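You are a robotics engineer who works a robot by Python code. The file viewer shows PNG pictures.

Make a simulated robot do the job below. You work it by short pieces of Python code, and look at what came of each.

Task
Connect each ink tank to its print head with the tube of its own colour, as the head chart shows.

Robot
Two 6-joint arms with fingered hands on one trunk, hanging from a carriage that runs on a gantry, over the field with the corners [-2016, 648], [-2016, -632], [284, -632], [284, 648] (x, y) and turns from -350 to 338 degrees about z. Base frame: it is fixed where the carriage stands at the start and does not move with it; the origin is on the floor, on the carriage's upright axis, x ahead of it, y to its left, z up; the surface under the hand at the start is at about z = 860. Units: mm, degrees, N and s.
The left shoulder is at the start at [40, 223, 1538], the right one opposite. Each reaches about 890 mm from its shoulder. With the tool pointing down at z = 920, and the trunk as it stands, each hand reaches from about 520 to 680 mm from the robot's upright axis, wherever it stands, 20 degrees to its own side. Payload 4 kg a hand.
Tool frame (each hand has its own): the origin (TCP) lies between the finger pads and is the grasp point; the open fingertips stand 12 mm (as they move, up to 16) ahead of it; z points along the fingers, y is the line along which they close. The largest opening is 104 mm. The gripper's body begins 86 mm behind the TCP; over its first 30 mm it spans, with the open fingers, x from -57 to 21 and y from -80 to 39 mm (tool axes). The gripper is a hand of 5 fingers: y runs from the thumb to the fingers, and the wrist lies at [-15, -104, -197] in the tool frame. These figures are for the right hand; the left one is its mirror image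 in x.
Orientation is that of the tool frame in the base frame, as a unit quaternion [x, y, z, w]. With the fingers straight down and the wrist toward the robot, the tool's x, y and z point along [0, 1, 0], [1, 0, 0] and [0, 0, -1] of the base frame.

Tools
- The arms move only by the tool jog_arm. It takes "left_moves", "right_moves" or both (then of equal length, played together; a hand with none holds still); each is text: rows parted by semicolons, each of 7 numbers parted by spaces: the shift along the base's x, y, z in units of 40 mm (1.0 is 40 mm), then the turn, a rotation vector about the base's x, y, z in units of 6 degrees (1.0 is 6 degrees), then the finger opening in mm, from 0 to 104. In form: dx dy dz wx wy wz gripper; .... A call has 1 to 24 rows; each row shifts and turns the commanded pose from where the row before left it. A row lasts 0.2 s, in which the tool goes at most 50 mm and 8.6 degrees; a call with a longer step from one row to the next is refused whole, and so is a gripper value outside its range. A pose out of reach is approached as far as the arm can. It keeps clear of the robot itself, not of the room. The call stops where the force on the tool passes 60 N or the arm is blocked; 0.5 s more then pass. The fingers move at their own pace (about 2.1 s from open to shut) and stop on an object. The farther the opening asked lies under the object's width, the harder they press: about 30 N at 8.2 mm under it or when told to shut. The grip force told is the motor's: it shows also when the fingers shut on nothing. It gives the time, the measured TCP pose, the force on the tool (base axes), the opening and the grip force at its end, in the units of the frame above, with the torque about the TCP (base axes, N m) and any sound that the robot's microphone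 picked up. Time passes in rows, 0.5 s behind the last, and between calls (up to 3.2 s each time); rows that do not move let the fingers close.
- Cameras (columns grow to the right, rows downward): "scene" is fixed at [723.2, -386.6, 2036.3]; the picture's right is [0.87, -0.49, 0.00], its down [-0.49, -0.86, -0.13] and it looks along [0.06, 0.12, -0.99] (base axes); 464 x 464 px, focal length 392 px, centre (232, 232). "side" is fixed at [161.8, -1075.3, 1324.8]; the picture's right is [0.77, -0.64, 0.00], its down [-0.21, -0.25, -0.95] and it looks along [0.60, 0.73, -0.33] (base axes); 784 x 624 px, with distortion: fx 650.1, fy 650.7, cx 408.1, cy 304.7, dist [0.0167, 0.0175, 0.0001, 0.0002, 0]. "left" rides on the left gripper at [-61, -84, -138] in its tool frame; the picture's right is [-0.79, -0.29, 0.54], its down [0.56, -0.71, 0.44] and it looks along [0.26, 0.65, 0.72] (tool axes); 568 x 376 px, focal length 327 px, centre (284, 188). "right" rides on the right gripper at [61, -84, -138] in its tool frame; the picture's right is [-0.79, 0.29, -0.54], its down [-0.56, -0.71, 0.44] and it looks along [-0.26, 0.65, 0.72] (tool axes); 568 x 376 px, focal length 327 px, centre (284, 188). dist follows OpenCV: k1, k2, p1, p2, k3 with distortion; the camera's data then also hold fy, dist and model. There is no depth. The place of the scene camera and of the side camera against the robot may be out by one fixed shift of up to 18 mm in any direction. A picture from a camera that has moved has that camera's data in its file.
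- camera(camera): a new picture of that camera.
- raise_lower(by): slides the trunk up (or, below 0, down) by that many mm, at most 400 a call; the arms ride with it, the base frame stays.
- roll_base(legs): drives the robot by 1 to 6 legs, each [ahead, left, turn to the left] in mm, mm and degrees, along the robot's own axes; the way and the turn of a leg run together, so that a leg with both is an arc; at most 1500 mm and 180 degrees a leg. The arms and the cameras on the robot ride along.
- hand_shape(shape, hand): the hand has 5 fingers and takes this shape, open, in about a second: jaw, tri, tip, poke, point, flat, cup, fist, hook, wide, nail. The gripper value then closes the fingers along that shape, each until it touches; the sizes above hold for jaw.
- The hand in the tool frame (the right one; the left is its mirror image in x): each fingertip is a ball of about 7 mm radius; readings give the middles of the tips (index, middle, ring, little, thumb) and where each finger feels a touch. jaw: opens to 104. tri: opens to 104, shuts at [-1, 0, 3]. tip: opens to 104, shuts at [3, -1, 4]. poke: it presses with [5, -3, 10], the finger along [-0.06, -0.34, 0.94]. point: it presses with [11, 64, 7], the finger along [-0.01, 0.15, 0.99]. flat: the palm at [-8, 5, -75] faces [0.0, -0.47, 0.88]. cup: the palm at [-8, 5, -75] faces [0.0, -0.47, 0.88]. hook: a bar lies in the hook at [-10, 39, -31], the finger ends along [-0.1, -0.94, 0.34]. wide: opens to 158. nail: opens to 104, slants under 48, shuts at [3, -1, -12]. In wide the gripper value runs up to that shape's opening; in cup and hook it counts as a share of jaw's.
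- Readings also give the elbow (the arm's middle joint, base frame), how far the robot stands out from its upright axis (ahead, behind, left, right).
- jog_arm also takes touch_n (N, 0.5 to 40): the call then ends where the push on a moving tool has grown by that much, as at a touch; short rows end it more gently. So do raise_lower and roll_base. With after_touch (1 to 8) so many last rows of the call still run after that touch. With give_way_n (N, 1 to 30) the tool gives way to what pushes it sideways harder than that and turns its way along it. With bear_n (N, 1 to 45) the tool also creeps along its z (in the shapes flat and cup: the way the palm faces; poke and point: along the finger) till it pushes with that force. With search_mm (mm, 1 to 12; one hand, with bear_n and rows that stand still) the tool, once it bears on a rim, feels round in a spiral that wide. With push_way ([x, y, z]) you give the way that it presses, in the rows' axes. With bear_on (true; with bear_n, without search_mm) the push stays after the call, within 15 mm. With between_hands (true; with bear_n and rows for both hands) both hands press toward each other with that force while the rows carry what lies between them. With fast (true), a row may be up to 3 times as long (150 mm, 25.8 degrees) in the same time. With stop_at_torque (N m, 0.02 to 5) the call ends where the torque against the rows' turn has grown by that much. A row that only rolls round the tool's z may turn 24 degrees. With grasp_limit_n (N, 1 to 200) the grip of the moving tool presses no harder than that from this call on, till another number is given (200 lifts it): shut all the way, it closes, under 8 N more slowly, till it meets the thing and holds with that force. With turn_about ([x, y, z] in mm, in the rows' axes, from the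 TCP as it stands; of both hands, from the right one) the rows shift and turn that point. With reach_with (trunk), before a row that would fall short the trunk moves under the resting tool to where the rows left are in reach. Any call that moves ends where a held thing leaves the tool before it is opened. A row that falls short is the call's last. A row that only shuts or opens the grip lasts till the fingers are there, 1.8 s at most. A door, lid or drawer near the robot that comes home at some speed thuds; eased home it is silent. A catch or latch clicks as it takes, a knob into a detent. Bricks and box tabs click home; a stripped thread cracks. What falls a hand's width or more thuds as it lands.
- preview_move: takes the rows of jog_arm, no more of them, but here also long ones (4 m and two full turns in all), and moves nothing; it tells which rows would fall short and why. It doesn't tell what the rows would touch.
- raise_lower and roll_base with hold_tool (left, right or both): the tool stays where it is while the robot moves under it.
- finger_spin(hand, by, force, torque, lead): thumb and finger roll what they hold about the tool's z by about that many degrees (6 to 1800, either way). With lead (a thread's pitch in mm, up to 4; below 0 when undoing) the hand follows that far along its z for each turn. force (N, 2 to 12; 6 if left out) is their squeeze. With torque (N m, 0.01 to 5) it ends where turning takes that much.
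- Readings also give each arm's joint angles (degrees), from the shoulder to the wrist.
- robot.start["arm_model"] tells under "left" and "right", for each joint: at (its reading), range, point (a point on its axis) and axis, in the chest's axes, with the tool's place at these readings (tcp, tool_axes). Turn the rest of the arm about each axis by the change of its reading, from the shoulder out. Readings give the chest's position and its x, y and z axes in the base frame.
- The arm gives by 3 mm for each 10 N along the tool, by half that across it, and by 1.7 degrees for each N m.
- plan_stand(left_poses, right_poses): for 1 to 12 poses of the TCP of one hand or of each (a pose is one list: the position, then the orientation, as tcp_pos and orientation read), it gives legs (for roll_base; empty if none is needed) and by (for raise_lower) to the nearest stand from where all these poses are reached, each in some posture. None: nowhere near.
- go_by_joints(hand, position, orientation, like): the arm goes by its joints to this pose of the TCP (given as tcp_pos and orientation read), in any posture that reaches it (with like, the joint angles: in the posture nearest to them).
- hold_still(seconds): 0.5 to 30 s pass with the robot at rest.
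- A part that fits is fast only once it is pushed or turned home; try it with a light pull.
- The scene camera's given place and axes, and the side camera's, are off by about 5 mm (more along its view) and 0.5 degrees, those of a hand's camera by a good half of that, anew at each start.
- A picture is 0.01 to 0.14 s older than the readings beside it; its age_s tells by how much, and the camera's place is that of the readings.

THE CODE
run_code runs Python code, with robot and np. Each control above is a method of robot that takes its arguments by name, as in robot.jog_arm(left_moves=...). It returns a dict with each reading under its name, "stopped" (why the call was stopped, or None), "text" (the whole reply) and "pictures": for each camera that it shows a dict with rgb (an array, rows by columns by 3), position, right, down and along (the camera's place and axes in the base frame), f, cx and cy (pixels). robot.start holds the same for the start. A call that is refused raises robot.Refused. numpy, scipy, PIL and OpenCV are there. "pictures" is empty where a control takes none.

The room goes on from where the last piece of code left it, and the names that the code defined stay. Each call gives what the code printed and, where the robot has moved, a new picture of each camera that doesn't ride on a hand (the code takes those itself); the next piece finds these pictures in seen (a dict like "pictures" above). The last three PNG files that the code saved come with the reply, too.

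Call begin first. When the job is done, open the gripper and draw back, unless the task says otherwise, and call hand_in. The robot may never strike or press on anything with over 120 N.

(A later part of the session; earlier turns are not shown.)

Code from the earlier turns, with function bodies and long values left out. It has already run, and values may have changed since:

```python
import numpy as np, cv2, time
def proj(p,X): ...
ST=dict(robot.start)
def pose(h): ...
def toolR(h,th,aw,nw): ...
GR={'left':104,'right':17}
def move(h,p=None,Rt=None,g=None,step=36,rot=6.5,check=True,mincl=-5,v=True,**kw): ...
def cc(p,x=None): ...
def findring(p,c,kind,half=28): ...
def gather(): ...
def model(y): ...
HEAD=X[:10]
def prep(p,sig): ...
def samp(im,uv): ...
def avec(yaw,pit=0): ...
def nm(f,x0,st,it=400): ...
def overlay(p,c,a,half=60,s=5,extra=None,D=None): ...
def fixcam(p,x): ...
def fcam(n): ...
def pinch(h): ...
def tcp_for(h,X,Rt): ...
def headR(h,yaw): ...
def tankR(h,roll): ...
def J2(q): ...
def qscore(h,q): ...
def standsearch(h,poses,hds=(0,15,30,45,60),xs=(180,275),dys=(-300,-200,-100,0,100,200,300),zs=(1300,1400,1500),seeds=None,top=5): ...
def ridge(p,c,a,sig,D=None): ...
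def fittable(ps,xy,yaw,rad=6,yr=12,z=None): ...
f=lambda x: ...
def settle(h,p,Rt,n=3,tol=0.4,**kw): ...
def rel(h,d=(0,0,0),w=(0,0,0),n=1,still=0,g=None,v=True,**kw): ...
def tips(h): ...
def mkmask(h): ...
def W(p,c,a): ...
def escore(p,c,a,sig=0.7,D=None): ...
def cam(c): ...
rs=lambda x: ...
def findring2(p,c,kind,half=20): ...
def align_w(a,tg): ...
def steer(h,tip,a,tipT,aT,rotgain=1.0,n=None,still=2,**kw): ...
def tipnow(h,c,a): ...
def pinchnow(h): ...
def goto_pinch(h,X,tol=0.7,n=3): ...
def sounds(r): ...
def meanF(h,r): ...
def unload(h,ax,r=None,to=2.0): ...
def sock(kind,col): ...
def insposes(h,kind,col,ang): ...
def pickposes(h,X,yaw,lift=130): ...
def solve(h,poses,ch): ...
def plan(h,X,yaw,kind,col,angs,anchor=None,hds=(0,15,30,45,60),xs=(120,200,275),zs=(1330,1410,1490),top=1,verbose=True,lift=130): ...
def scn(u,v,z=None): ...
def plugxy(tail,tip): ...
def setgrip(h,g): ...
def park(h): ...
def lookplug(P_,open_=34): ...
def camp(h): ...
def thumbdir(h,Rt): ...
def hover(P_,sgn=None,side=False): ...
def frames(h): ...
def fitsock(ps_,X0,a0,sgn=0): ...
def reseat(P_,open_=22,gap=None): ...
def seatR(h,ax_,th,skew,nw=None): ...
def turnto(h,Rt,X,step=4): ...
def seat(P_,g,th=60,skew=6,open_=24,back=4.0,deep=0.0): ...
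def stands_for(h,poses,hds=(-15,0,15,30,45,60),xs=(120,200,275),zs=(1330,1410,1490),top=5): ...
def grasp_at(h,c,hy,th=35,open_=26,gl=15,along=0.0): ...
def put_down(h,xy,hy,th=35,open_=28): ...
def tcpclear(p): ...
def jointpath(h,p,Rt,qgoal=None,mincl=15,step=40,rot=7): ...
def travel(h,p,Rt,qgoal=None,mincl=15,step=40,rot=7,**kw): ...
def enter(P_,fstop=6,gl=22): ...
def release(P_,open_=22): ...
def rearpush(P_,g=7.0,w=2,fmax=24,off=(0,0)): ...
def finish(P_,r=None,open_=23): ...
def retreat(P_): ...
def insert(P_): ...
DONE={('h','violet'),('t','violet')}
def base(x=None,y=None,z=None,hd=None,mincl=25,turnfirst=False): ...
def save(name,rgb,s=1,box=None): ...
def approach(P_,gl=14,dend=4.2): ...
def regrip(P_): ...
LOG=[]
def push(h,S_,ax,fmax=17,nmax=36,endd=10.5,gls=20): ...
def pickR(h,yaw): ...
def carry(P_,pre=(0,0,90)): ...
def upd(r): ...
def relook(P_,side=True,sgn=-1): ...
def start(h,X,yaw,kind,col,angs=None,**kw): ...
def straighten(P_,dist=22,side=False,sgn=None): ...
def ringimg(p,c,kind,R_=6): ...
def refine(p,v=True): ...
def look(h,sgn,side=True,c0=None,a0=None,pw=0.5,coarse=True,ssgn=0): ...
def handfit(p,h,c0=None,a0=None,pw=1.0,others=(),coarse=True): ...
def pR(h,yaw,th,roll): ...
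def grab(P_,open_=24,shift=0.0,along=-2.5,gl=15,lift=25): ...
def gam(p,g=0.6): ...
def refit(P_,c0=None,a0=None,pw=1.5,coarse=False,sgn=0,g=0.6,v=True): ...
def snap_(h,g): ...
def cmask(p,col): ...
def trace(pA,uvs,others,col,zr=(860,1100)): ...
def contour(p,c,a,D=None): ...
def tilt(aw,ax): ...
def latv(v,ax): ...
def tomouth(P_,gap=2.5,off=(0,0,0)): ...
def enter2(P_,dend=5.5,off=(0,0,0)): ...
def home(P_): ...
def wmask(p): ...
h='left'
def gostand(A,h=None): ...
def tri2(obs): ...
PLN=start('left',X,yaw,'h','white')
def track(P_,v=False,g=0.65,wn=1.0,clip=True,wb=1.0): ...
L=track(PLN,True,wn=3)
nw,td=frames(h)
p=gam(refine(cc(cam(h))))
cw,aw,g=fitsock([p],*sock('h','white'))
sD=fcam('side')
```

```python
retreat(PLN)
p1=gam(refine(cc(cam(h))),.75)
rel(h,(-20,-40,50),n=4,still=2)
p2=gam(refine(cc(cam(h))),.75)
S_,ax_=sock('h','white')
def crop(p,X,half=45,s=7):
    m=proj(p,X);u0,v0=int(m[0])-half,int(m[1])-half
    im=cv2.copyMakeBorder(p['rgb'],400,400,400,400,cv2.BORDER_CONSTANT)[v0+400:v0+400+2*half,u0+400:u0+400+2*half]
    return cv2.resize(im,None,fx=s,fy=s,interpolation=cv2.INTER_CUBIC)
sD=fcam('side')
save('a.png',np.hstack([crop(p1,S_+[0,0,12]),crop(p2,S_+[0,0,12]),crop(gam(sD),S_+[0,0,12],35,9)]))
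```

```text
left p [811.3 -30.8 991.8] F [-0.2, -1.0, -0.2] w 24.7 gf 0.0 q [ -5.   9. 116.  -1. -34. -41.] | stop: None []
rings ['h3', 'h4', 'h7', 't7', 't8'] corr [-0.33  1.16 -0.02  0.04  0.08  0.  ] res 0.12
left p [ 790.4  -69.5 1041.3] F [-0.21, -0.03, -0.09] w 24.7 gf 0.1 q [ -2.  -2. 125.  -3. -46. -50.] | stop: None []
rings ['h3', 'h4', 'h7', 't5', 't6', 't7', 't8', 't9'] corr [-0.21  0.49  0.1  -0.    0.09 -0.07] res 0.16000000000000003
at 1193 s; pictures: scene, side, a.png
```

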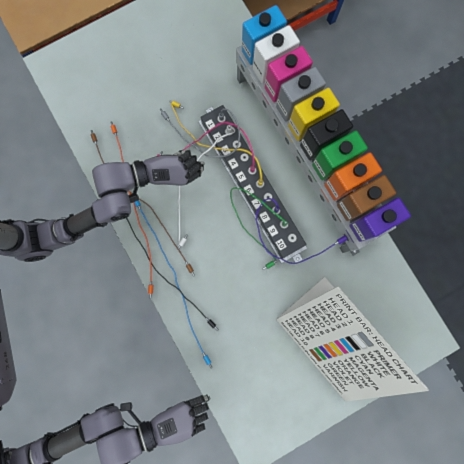

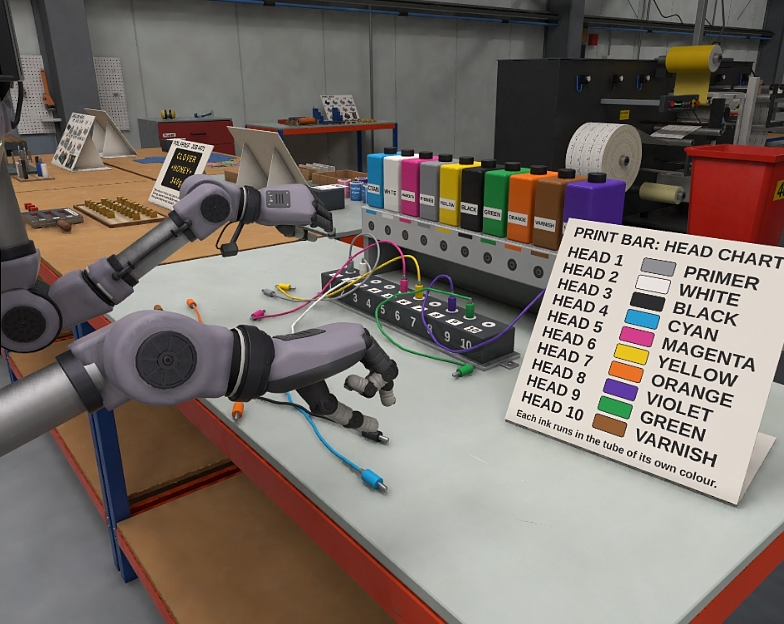

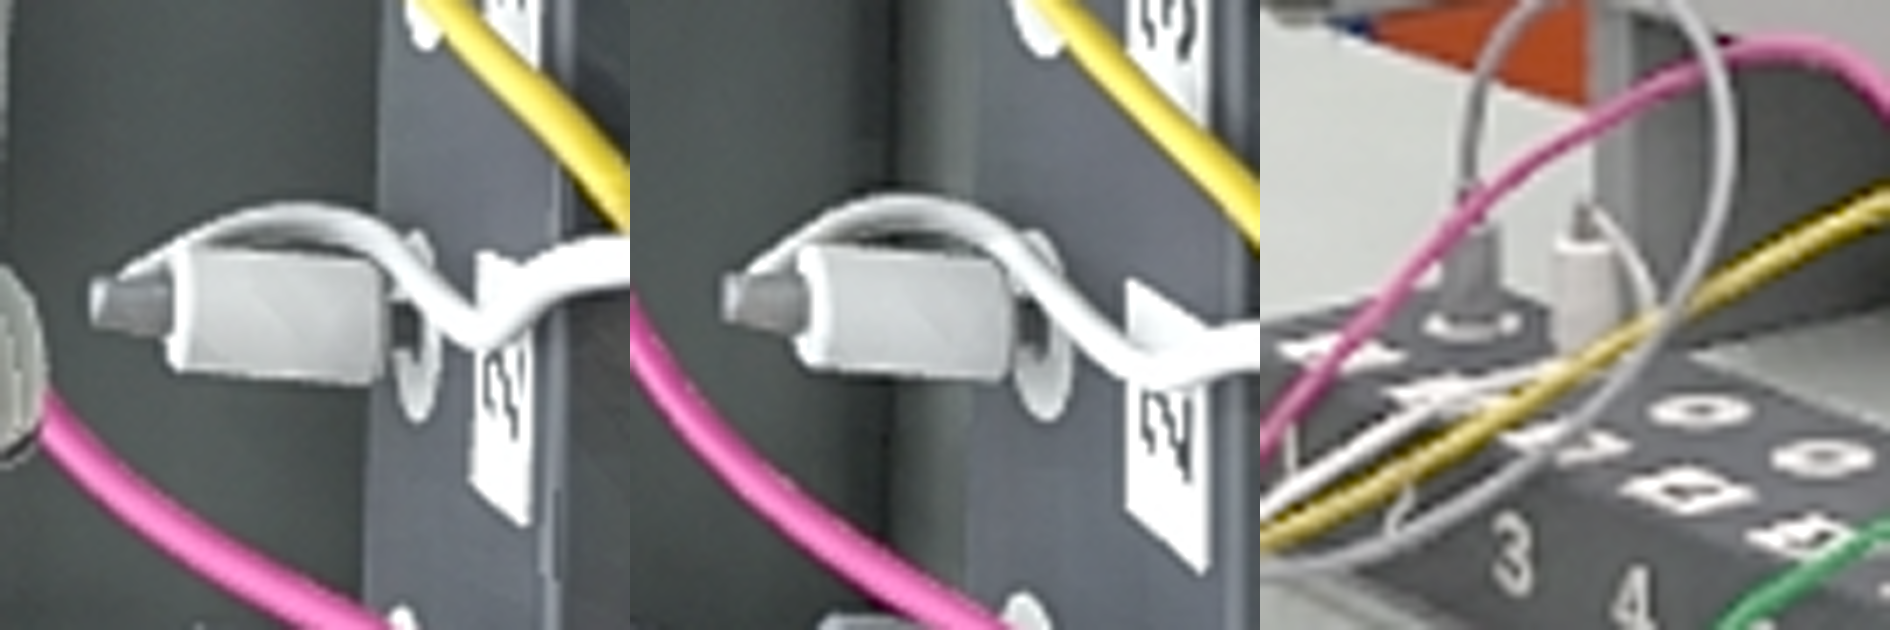

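```python
p=gam(refine(cc(cam(h))));cw,aw,g=fitsock([p],S_,ax_)
top=cw-aw*23;print('top',top)
Rt=insposes(h,'h','white',-30)[0][1]
GR[h]=0;rel(h,grasp_limit_n=15,v=False)
move(h,tcp_for(h,top+[-85,-8,16],Rt),Rt,step=20,mincl=-10,v=False)
move(h,tcp_for(h,top+[0,0,15],Rt),Rt,step=10,mincl=-10,v=False);rel(h,still=2,v=False)
p=goto_pinch(h,top+[0,0,13]);p=gam(refine(cc(cam(h))));print(ST['left_fingertips'])
cw,aw,g=fitsock([p],S_,ax_);sD=fcam('side')
save('a.png',np.hstack([overlay(p,cw-aw*0,aw,90,4,extra=np.r_[HEAD,[p['tp']+p['tR']@pinch(h)]]),overlay(gam(sD),cw,aw,36,10,extra=np.r_[HEAD,[p['tp']+p['tR']@pinch(h)]])]))
```

```text
rings ['h3', 'h4', 'h7', 't5', 't6', 't7', 't8', 't9'] corr [-0.13  0.52  0.09 -0.01  0.1  -0.08] res 0.16000000000000003
gap,tilt,off [ 4.46 -0.05 -0.8   0.19 -0.03] s 0.56
top [932.08  -2.37 955.85]
pinch err [-0.08  0.86 -0.6 ]
rings ['h3', 'h4', 't5'] corr [ 0.83  0.83  0.64 -0.05 -0.07  0.03] res 0.06
[[-5.5, -6.9, 1.6], [9.8, -1.7, -58.2], [26.5, -4.1, -65.1], [43.1, -7.7, -70.6], [4.9, 2.0, 0.2]]
gap,tilt,off [ 4.5  -2.88 -0.17 -0.08 -0.13] s 0.51
at 1204 s; pictures: scene, side, a.png
```

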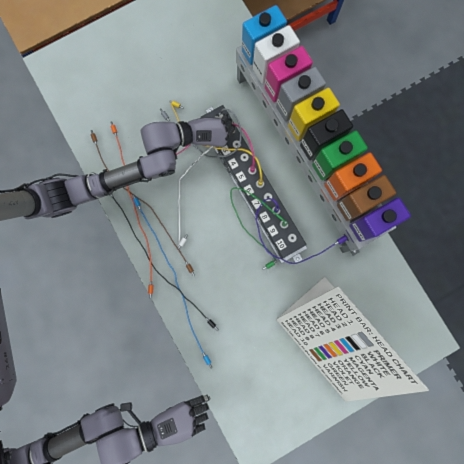

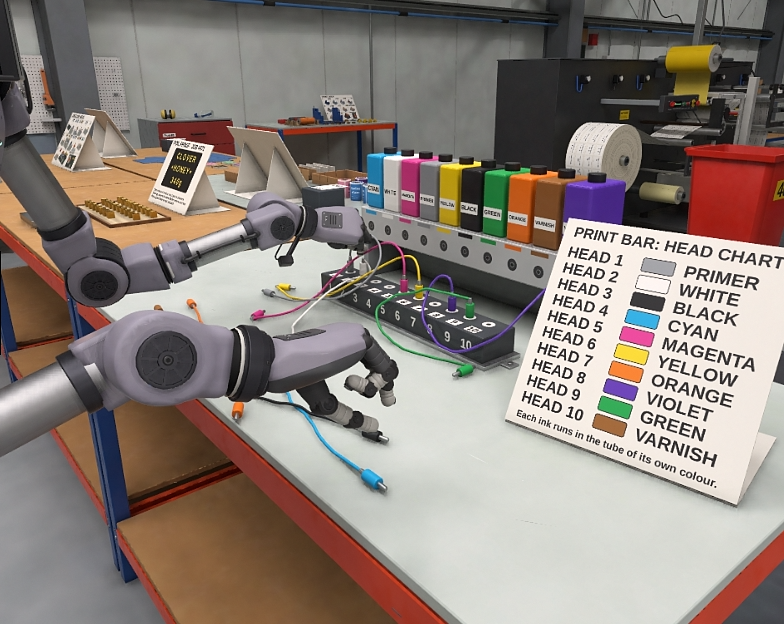

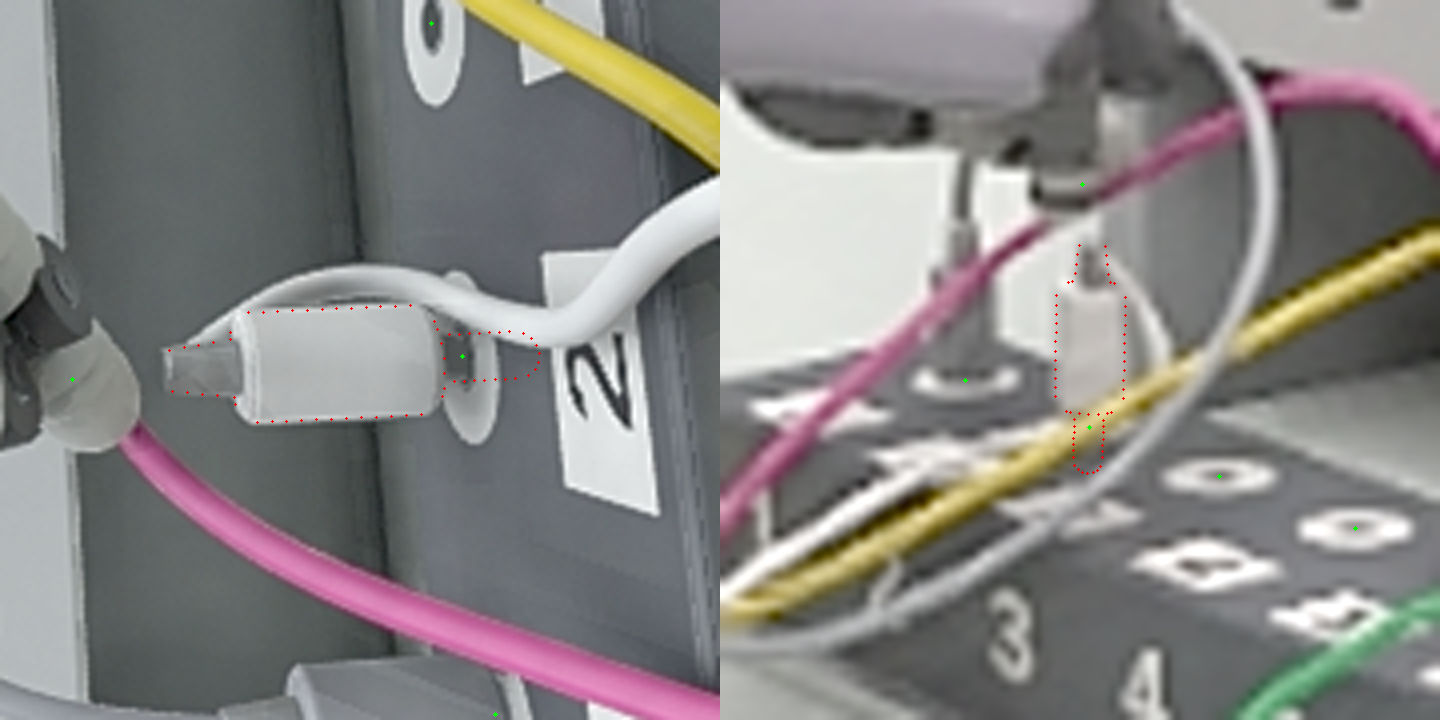

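```python
rel(h,(3.0,-3.6,0),still=3,v=False)
for i in range(14):
    r=rel(h,(0,0,-1.0),still=3,v=False);F=meanF(h,r)
    if F[2]>2.0: break
p=gam(refine(cc(cam(h))));tc=r.get(h+'_touch');print(i,F,tc)
if tc:
    for t in tc:
        if t: print('touch-S',p['tp']+p['tR']@np.array(t)-S_)
cw,aw,g=fitsock([p],S_,ax_);sD=fcam('side')
save('a.png',np.hstack([overlay(p,cw,aw,72,5,extra=HEAD),overlay(gam(sD),cw,aw,36,10,extra=HEAD)]))
```

```text
rings ['h3', 'h4', 't5'] corr [ 1.22  1.67 -0.39  0.01 -0.05 -0.  ] res 0.08000000000000002
5 [-0.64  0.09  4.18] None
gap,tilt,off [ 4.63 -2.   -0.13 -0.15  0.14] s 0.5
at 1213 s; pictures: scene, side, a.png
```

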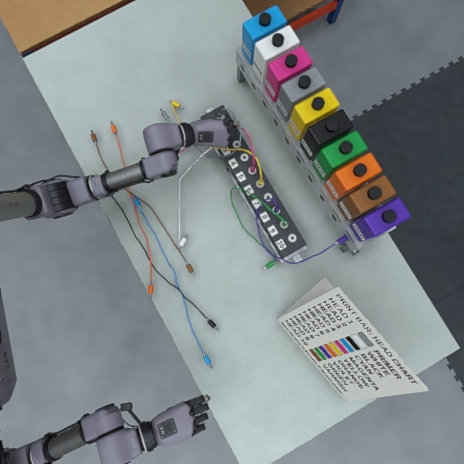

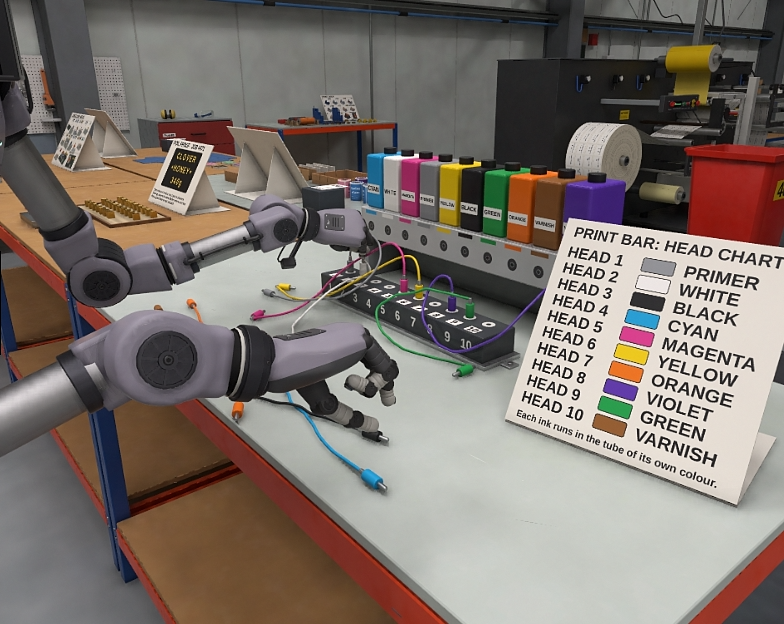

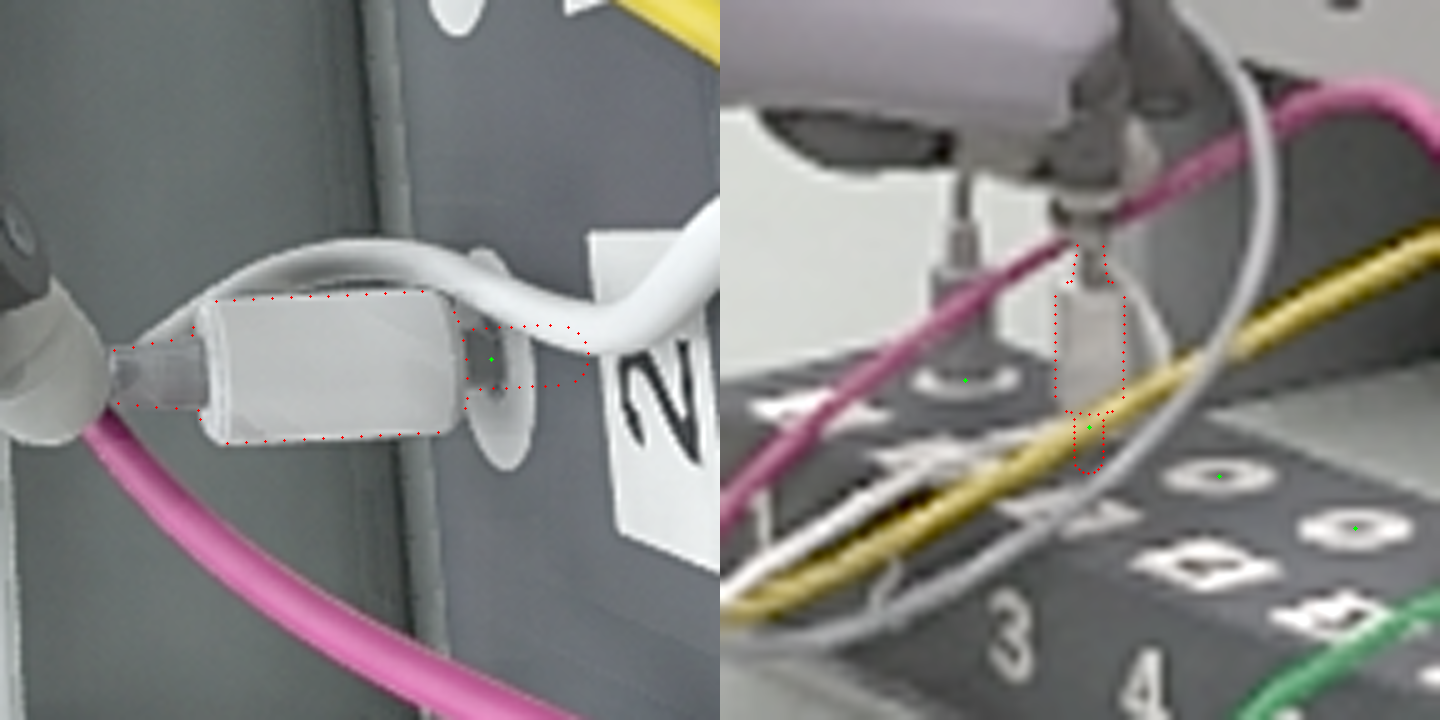

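```python
def toppush(h,ax,fmax=17,nmax=16,maxd=11):
    r=rel(h,still=3,v=False);F=meanF(h,r);p0=pose(h)[0];out=[];snap=False
    for i in range(nmax):
        lF=latv(F,ax);d=np.clip(lF*0.22,-.6,.6)+ax*(1.0 if np.linalg.norm(lF)<2.5 else 0.3)
        r=rel(h,d,still=3,v=False);F=meanF(h,r);so=sounds(r);snap=snap or any('snap' in s for s in so);dz=(pose(h)[0]-p0)@ax
        out.append(f"[{dz:.1f} {F.round(1)} {so or ''}]")
        if (snap and -F@ax>11) or -F@ax>fmax or dz>maxd or r['stopped']: break
    print(' '.join(out));return snap
snap=toppush(h,ax_)
p=gam(refine(cc(cam(h))));cw,aw,g=fitsock([p],S_,ax_);sD=fcam('side')
save('a.png',np.hstack([overlay(p,cw,aw,72,5,extra=HEAD),overlay(gam(sD),cw,aw,36,10,extra=HEAD)]))
```

```text
[0.1 [-0.2  0.1  5.6] ] [0.1 [0.  0.6 5.6] ] [0.2 [-0.8 -0.3  8.2] ] [0.2 [-0.6 -0.5  8.9] ] [0.7 [-1.  -0.2 11.6] ] [0.8 [-1.5 -0.1 11.6] ] [0.9 [-0.4 -0.2 12.8] ] [0.9 [-0.2 -0.1 12.9] ] [0.8 [ 0.  -0.2 14.3] ] [0.9 [-0.9 -0.3 15.9] ] [1.0 [-1.4 -0.1 17.8] ]
rings ['h3', 'h4', 't2', 't5'] corr [ 0.45  0.35 -0.4  -0.13 -0.03  0.01] res 0.1
gap,tilt,off [ 3.89 -8.32 -0.09 -0.01  0.  ] s 0.47
at 1228 s; pictures: scene, side, a.png
```

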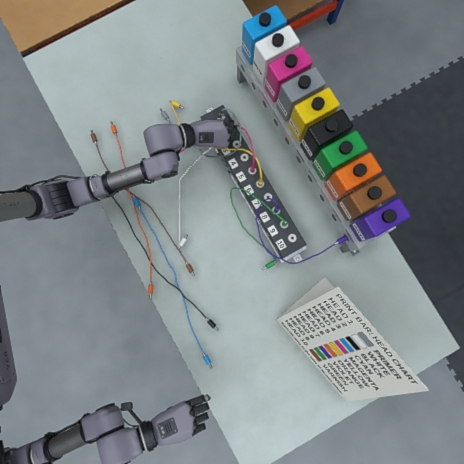

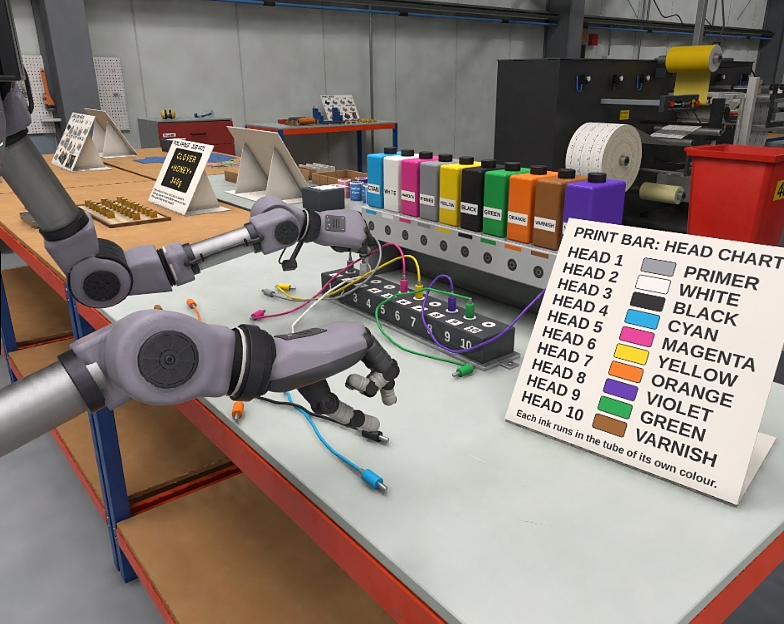

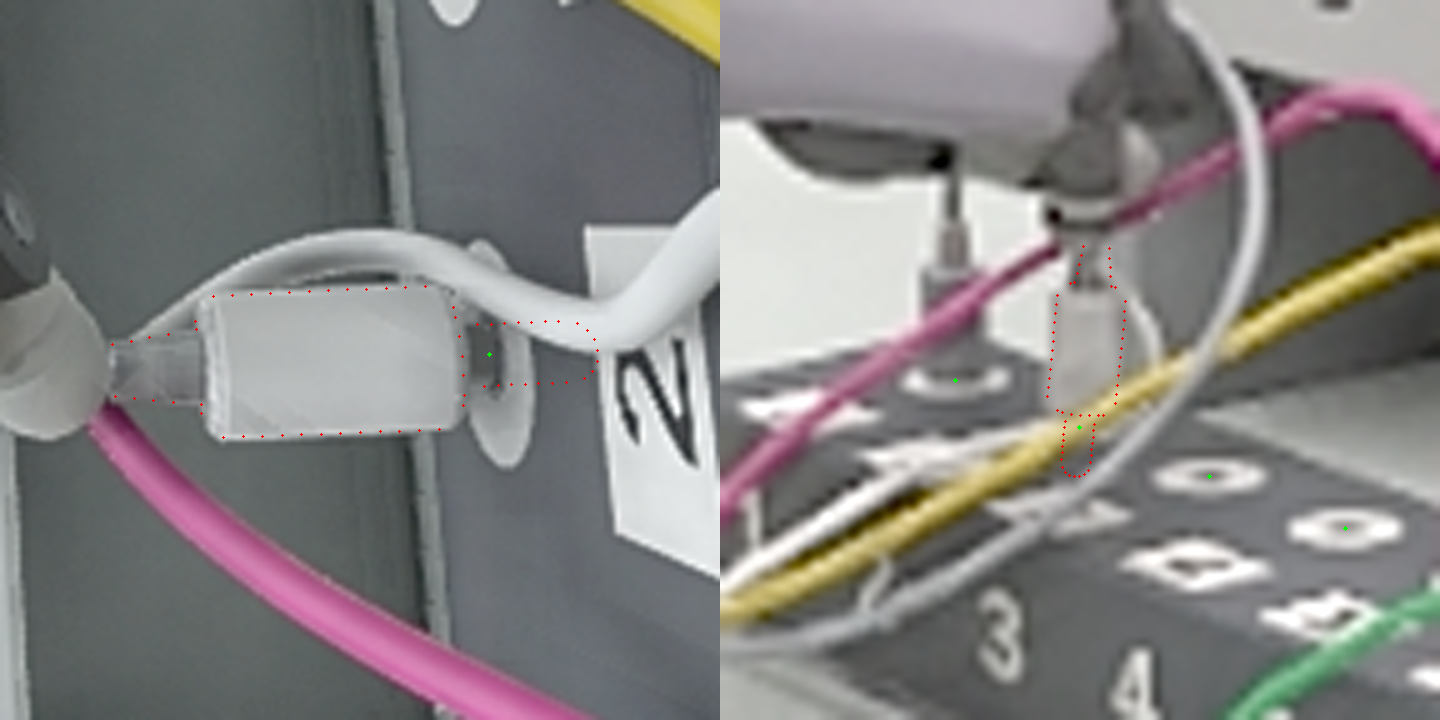

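```python
def sockmom(h,r,S_,ax):
    F=meanF(h,r);P_,p=pinchnow(h);M=np.array(r[h+'_torque'])+np.cross(p['tp']-(S_+ax*3),F)/1000
    return F,-np.cross(M,ax),p
for k in range(3):
    r=rel(h,still=5,v=False);F,u,p=sockmom(h,r,S_,ax_);print(F,u,r[h+'_torque'],r.get(h+'_touch'))
print(r['text'])
for l in LOG[-8:]: print(len(l),l[-3:])
```

```text
[-0.97  0.23 14.99] [-0.11  0.03 -0.  ] [0.04, 0.01, 0.0] [[-6.3, -6.3, 3.3], None, None, None, None]
[-0.94  0.14 14.88] [-0.1   0.03 -0.  ] [0.04, 0.02, -0.01] [[-6.2, -6.7, 2.9], None, None, None, None]
[-0.98  0.21 14.59] [-0.1   0.02 -0.  ] [0.05, 0.02, -0.02] [[-5.7, -6.4, 3.6], None, None, None, None]
clock: 1234.0
left_tcp_pos: [937.6, -6.8, 963.5]
left_orientation: [0.824, 0.311, 0.471, -0.04]
left_force: [-1.0, 0.7, 14.0]
left_mean force: [-0.98, 0.21, 14.59]
left_torque: [0.05, 0.02, -0.02]
left_grip_width: 0.0
left_grip_force: 14.7
left_shape: tip
left_fingertips: [[-4.5, -8.4, 0.1], [9.8, -1.7, -58.2], [26.5, -4.1, -65.1], [43.1, -7.7, -70.6], [5.6, 3.3, 0.8]]
left_touch: [[-5.7, -6.4, 3.6], -, -, -, -]
left_joint angles: [14.7, 12.8, 0.0, 88.9, 7.5, -31.6, -52.0]
left_elbow: [420.7, 23.8, 1010.6]
right_tcp_pos: [508.1, -619.5, 1003.5]
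right_orientation: [0.674, 0.665, 0.104, 0.306]
right_force: [-0.3, 0.5, 1.3]
right_mean force: [-0.08, -0.15, 0.32]
right_torque: [0.04, 0.03, -0.01]
right_grip_width: 19.6
right_grip_force: 0.1
right_shape: tip
right_fingertips: [[6.5, 14.4, 4.2], [-10.0, -3.2, -47.1], [-25.9, -7.4, -54.7], [-42.1, -10.0, -62.2], [-0.2, -17.3, 2.6]]
right_joint angles: [-30.7, 17.6, 0.0, 138.5, 0.2, -34.7, -0.6]
right_elbow: [10.9, -513.0, 1032.4]
left joints allow a turn about the tool's z of: [150.0, -10.0]
trunk travel left (down, up): [-503.0, 297.0]
robot x, y, heading: [197.4, -225.8, -15.2]
stands out: [675.0, 168.0, 417.0, 390.0]
chest position: [194.8, -222.3, 1329.8]
chest axes: [[0.9655, -0.2606, 0.0009], [0.2606, 0.9655, 0.0007], [-0.0011, -0.0004, 1.0]]
17 ['[16.9 11.6N e(1.6,-6.6) F(-0.5,-1.3) u(0.01,-0.01) w7.2 g27 s0.1]', '[16.9 11.4N e(1.6,-6.6) F(-0.9,-1.6) u(-0.03,0.01) w7.2 g29 s0.1]', "[12.5 9.9N e(1.7,-7.4) F(-1.0,-1.2) u(-0.01,0.03) w7.2 g28 s0.1 ['heard: snap']]"]
18 ['[15.6 12.1N e(1.5,-5.8) F(0.4,-2.7) u(0.05,-0.01) w5.0 g28 s1.7]', '[15.5 14.0N e(0.9,-5.2) F(0.2,-4.3) u(0.03,-0.04) w4.9 g29 s1.7]', "[12.8 8.9N e(0.7,-5.0) F(-1.4,-2.1) u(0.03,-0.02) w4.6 g30 s1.7 ['heard: snap']]"]
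3 ['[22.9 5.0N e(-1.6,-1.9) F(-3.1,-1.4) u(-0.04,-0.04) w3.1 g17 s6.5]', '[22.6 5.9N e(-1.2,-2.3) F(-3.4,-1.8) u(-0.04,-0.05) w3.0 g18 s6.5]', '[20.8 5.4N e(-3.0,-2.9) F(-4.4,-1.8) u(-0.01,-0.06) w3.5 g19 s9.3]']
11 ['[17.1 11.3N e(2.0,-5.2) F(-0.8,-1.6) u(0.01,0.06) w7.7 g25 s0.9]', '[16.9 11.6N e(2.0,-5.0) F(-0.8,-2.5) u(-0.01,0.01) w7.8 g28 s0.9]', "[13.9 9.1N e(2.5,-5.4) F(-1.3,-1.5) u(-0.02,0.02) w7.7 g28 s-0.1 ['heard: snap']]"]
17 ['[11.5 9.1N e(2.2,-8.0) F(-2.8,-3.3) u(-0.02,-0.05) w5.4 g25 s3.0]', '[11.1 9.9N e(3.3,-8.5) F(-2.1,-3.0) u(-0.03,-0.03) w5.7 g24 s4.2]', '[11.0 10.9N e(3.1,-8.6) F(-1.4,-3.8) u(0.05,-0.04) w5.2 g25 s4.2]']
at 1234 s; pictures: scene, side
```

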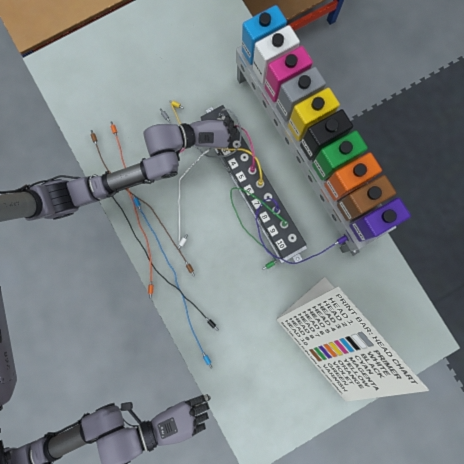

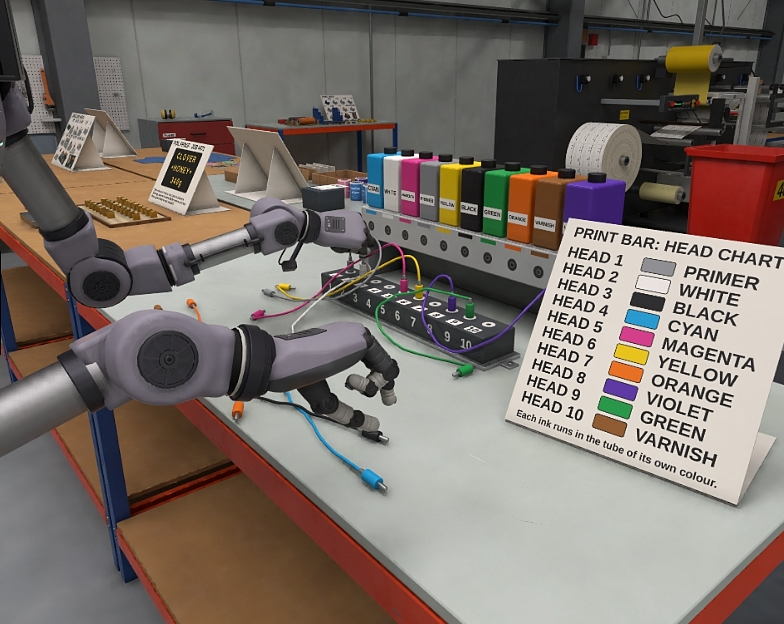

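```python
def toppush(h,S_,ax,fcap=13.5,fmax=19,nmax=20,maxd=9):
    r=rel(h,still=4,v=False);F,u,p=sockmom(h,r,S_,ax);p0=pose(h)[0];out=[];snap=False
    for i in range(nmax):
        fa=-F@ax;m=np.linalg.norm(u);d=u*10*max(0,1-0.012/max(m,1e-6));d*=min(1,0.9/max(np.linalg.norm(d),1e-6))
        if fa>fcap-1.5 and m<0.04: fcap+=0.7
        st=float(np.clip((fcap-fa)/2.6,-0.5,1.3))
        r=rel(h,d+ax*st,still=4,v=False);F,u,p=sockmom(h,r,S_,ax);so=sounds(r);snap=snap or any('snap' in s for s in so);dz=(pose(h)[0]-p0)@ax
        out.append(f"[{dz:.1f} {F.round(1)} u{u.round(2)} {so or ''}]")
        if snap or -F@ax>fmax or dz>maxd or r['stopped']: break
    print('\n'.join(out));return snap
snap=toppush(h,S_,ax_)
p=gam(refine(cc(cam(h))));cw,aw,g=fitsock([p],S_,ax_);sD=fcam('side')
save('a.png',np.hstack([overlay(p,cw,aw,72,5,extra=HEAD),overlay(gam(sD),cw,aw,36,10,extra=HEAD)]))
```

```text
[0.0 [-0.7 -0.1 12.3] u[-0.05  0.   -0.  ] ['heard: snap']]
rings ['h3', 'h4', 't2', 't5'] corr [ 1.07  2.29 -0.46 -0.09  0.06  0.01] res 0.1
gap,tilt,off [-0.04 -0.58  0.48 -0.28 -0.02] s 0.53
at 1240 s; pictures: scene, side, a.png
```

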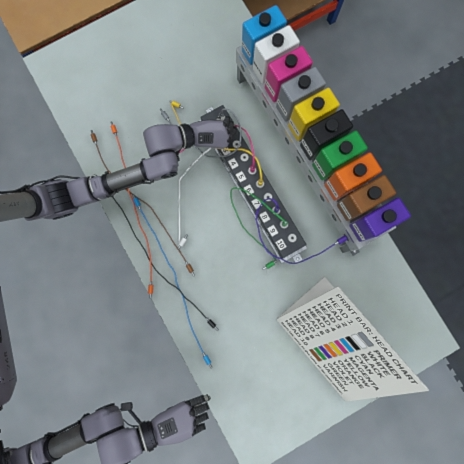

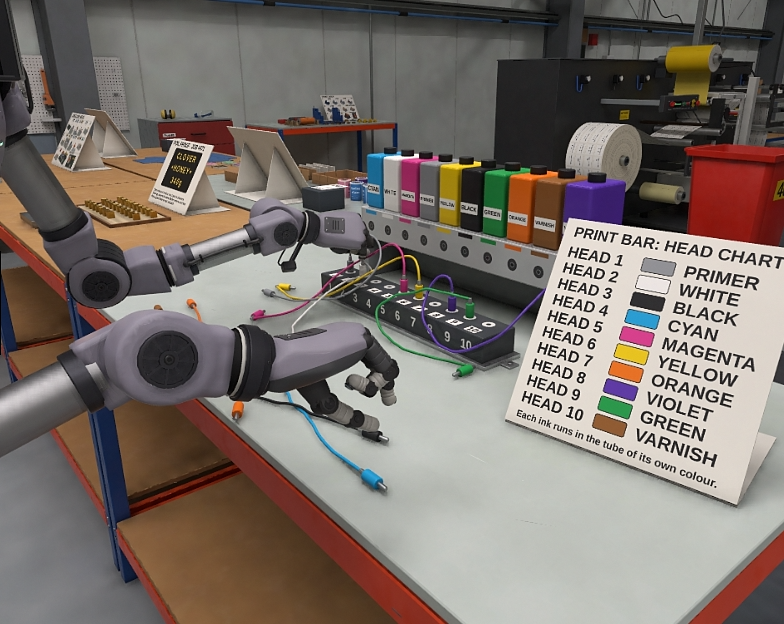

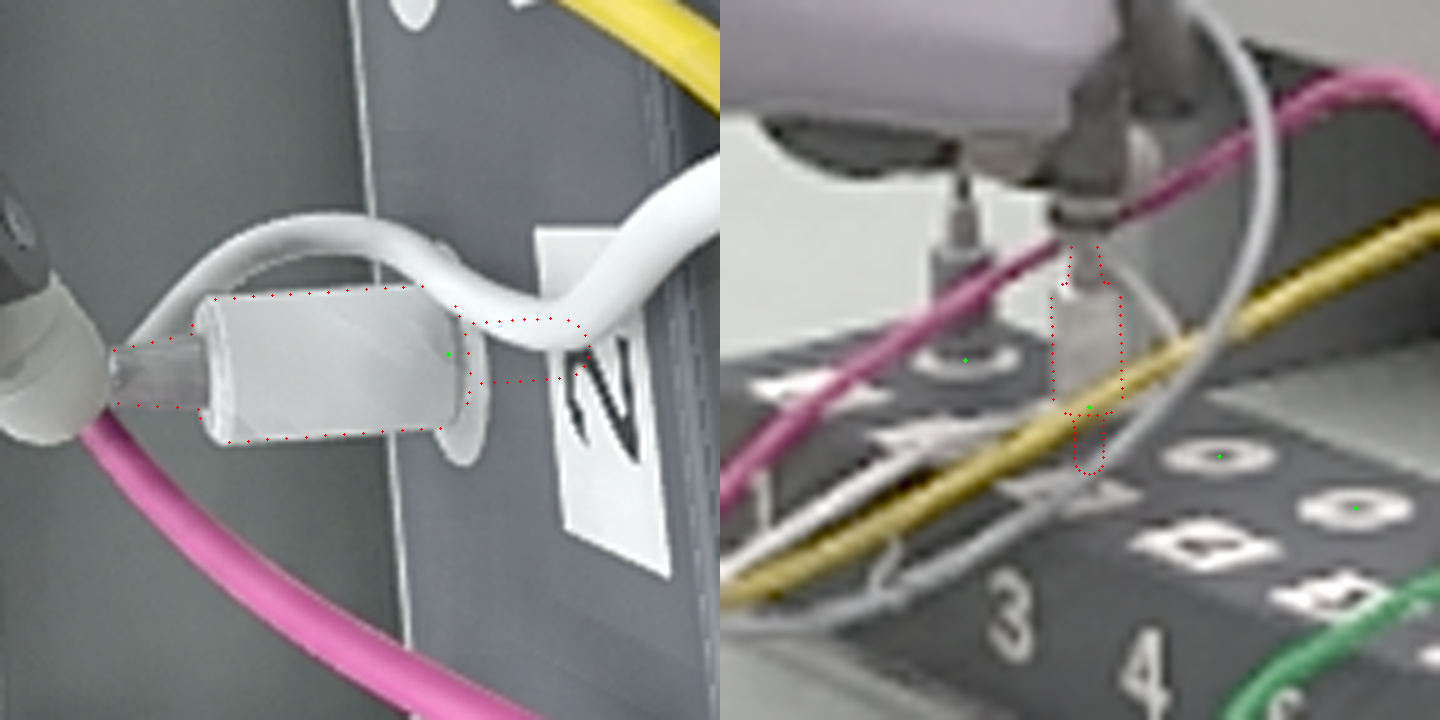

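```python
rel(h,(0,0,14),n=3,v=False);rel(h,(-70,-8,8),n=4,v=False);rel(h,(-70,0,70),n=4,g=26,v=False);DONE.add(('h','white'))
sS=fcam('scene')
X,yaw=plugxy((80+952/5,90+873/5),(80+915/5,90+893/5));print(X,yaw)
Rt=toolR(h,15,avec(yaw+180),[0,0,-1]);g=tcp_for(h,np.r_[X[:2],870],Rt);g2=tcp_for(h,np.array([670,-400,870.]),toolR(h,15,avec(5),[0,0,-1]))
res=stands_for(h,[(g+[0,0,60],Rt),(g,Rt),(g2,toolR(h,15,avec(5),[0,0,-1]))],hds=(15,30,45),top=6)
save('b.png',sS['rgb'],5,(80,90,400,380))
```

```text
[ 844.17 -404.29  867.3 ] 178.47623056482408
56.9 [ 200. -600. 1490.  -30.] [ 26.   9.  36. -30. -78. 143.] [21, 14, 32] -48
52.3 [ 200. -525. 1490.  -45.] [ 14.  16.  51. -18. -88. 150.] [21, 13, 32] 10
51.1 [ 200. -600. 1490.  -45.] [  6.  22.  57. -11. -87. 148.] [21, 13, 32] -35
50.8 [ 275. -600. 1490.  -30.] [  9.   6.  60. -30. -87. 142.] [21, 14, 32] 11
49.8 [ 120. -600. 1410.  -30.] [ 40.  12.  26. -29. -80. 137.] [21, 14, 32] 17
49.6 [ 275. -600. 1490.  -45.] [ -7.  19.  75. -11. -93. 152.] [21, 11, 32] -36
at 1246 s; pictures: scene, side, b.png
```

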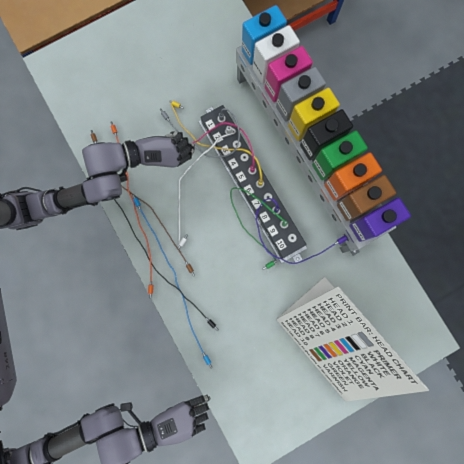

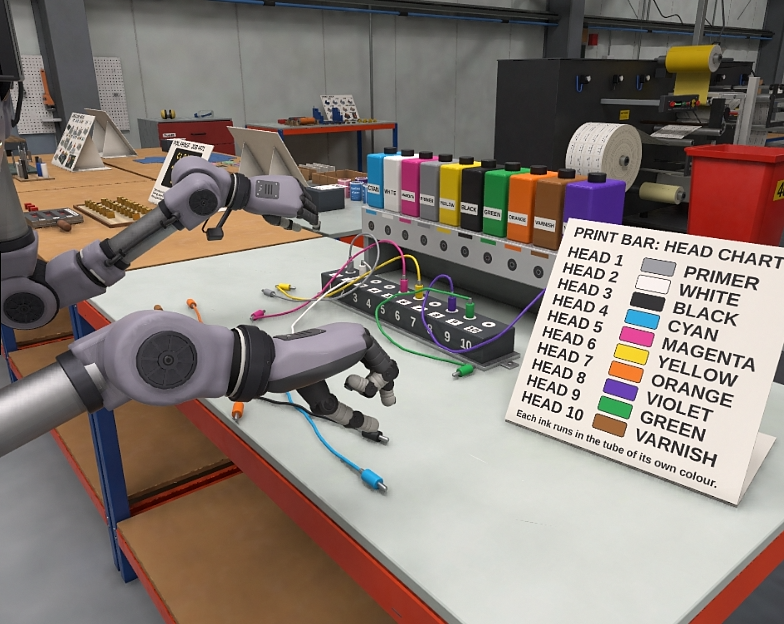

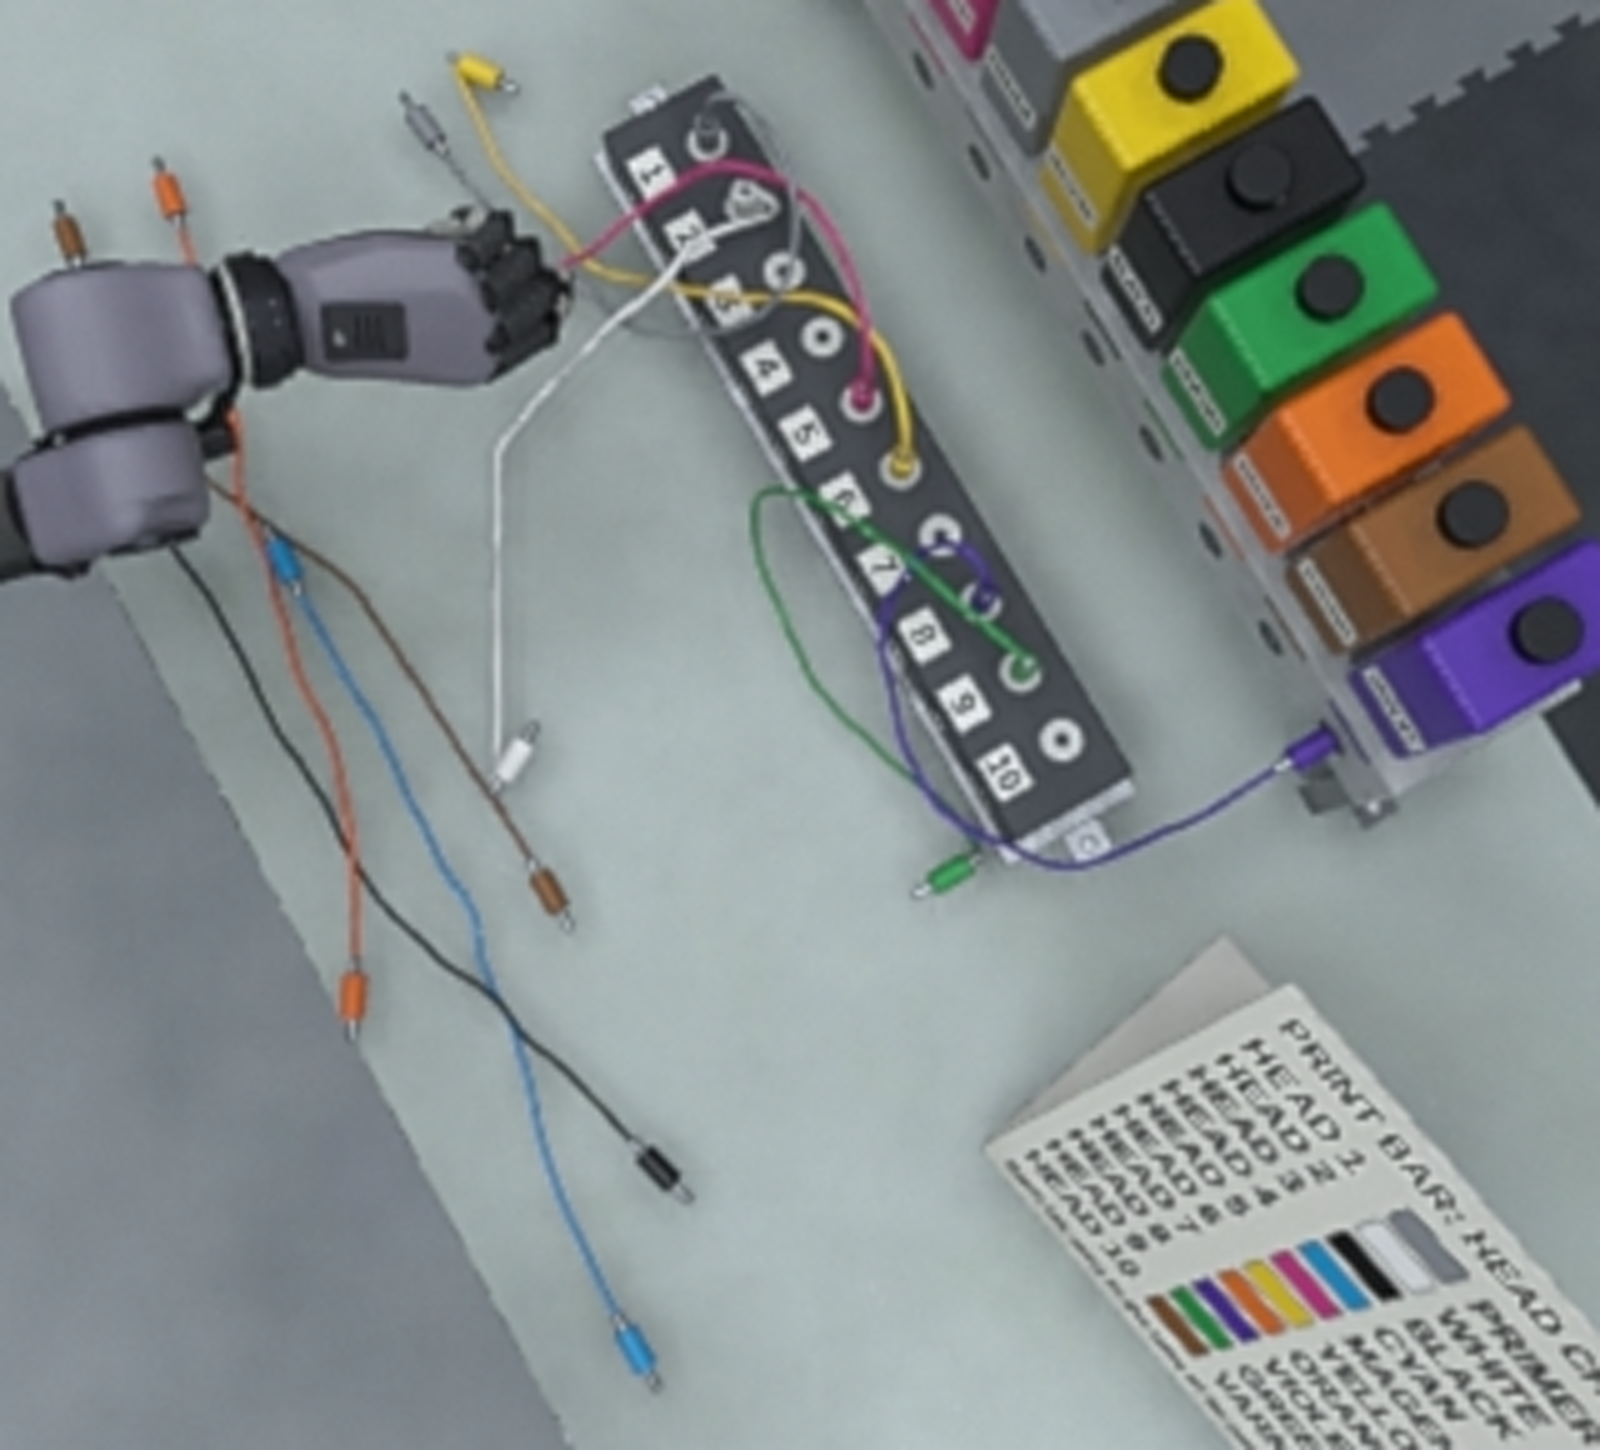

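```python
h='right'
Rt=toolR(h,15,avec(yaw+180),[0,0,-1]);g=tcp_for(h,np.r_[X[:2],870],Rt);R2=toolR(h,15,avec(25),[0,0,-1]);g2=tcp_for(h,np.array([680,-410,870.]),R2)
res=stands_for(h,[(g+[0,0,60],Rt),(g,Rt),(g2,R2)],hds=(0,15,30,45),top=6)
```

```text
65.0 [ 275.  150. 1330.    0.] [ 31.  17.  54. -25. -79. 105.] [57, 13, 32] 21
65.0 [ 275.   75. 1410.    0.] [ 31.   9.  43. -34. -72. 117.] [57, 13, 32] 21
65.0 [ 200.    0. 1410.   15.] [ 30.  16.  42. -27. -77. 124.] [57, 13, 32] 21
65.0 [ 275.  -75. 1490.   15.] [ 19.   7.  47. -34. -76. 134.] [57, 13, 32] 21
65.0 [ 275.    0. 1490.   15.] [ 18.  14.  45. -28. -71. 131.] [57, 13, 32] 21
65.0 [ 275.    0. 1490.   30.] [ -2.  28.  62.  -8. -78. 140.] [57, 13, 32] 21
at 1246 s; pictures: none, as the robot has not moved
```

```python
A=res[2][1];gostand(A,h);GR[h]=26
travel(h,g+[-40,0,130],Rt,res[2][2][0]);move(h,g+[-10,0,45],Rt,v=False);rel(h,still=2,v=False)
p=cc(cam(h));c,y,s=fittable([p],X,yaw,rad=6,yr=12);print(c,y,s)
save('a.png',np.hstack([cv2.resize(p['rgb'],None,fx=1.6,fy=1.6)[:600],overlay(p,c,avec(y),60,5)]))
if s>0.35:
    grasp_at(h,c,y+180,th=15,open_=26,gl=12,along=-2)
    put_down(h,(680,-410),25,th=15)
```

```text
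left p [ 670.4  -32.9 1004.2] F [-0.1, -0.4, -0.1] w 25.1 gf 0.2 q [-30.  18. 138.  -1. -35.   1.] | stop: None []
stand [ 197.4 -225.8 1410.1  -15.2]
stand [ 195.7    1.4 1410.2  -15. ]
stand [ 197.7   -0.  1410.2   14.4]
right p [ 800.  -404.1 1000.8] F [-0.7, 0.2, 0.2] w 27.0 gf 0.1 q [  21.   20.   79.  -21. -103.  112.] | stop: None []
[ 842.01 -402.84  867.3 ] 180.60465132449258 0.2683751156926947
at 1260 s; pictures: scene, side, a.png
```

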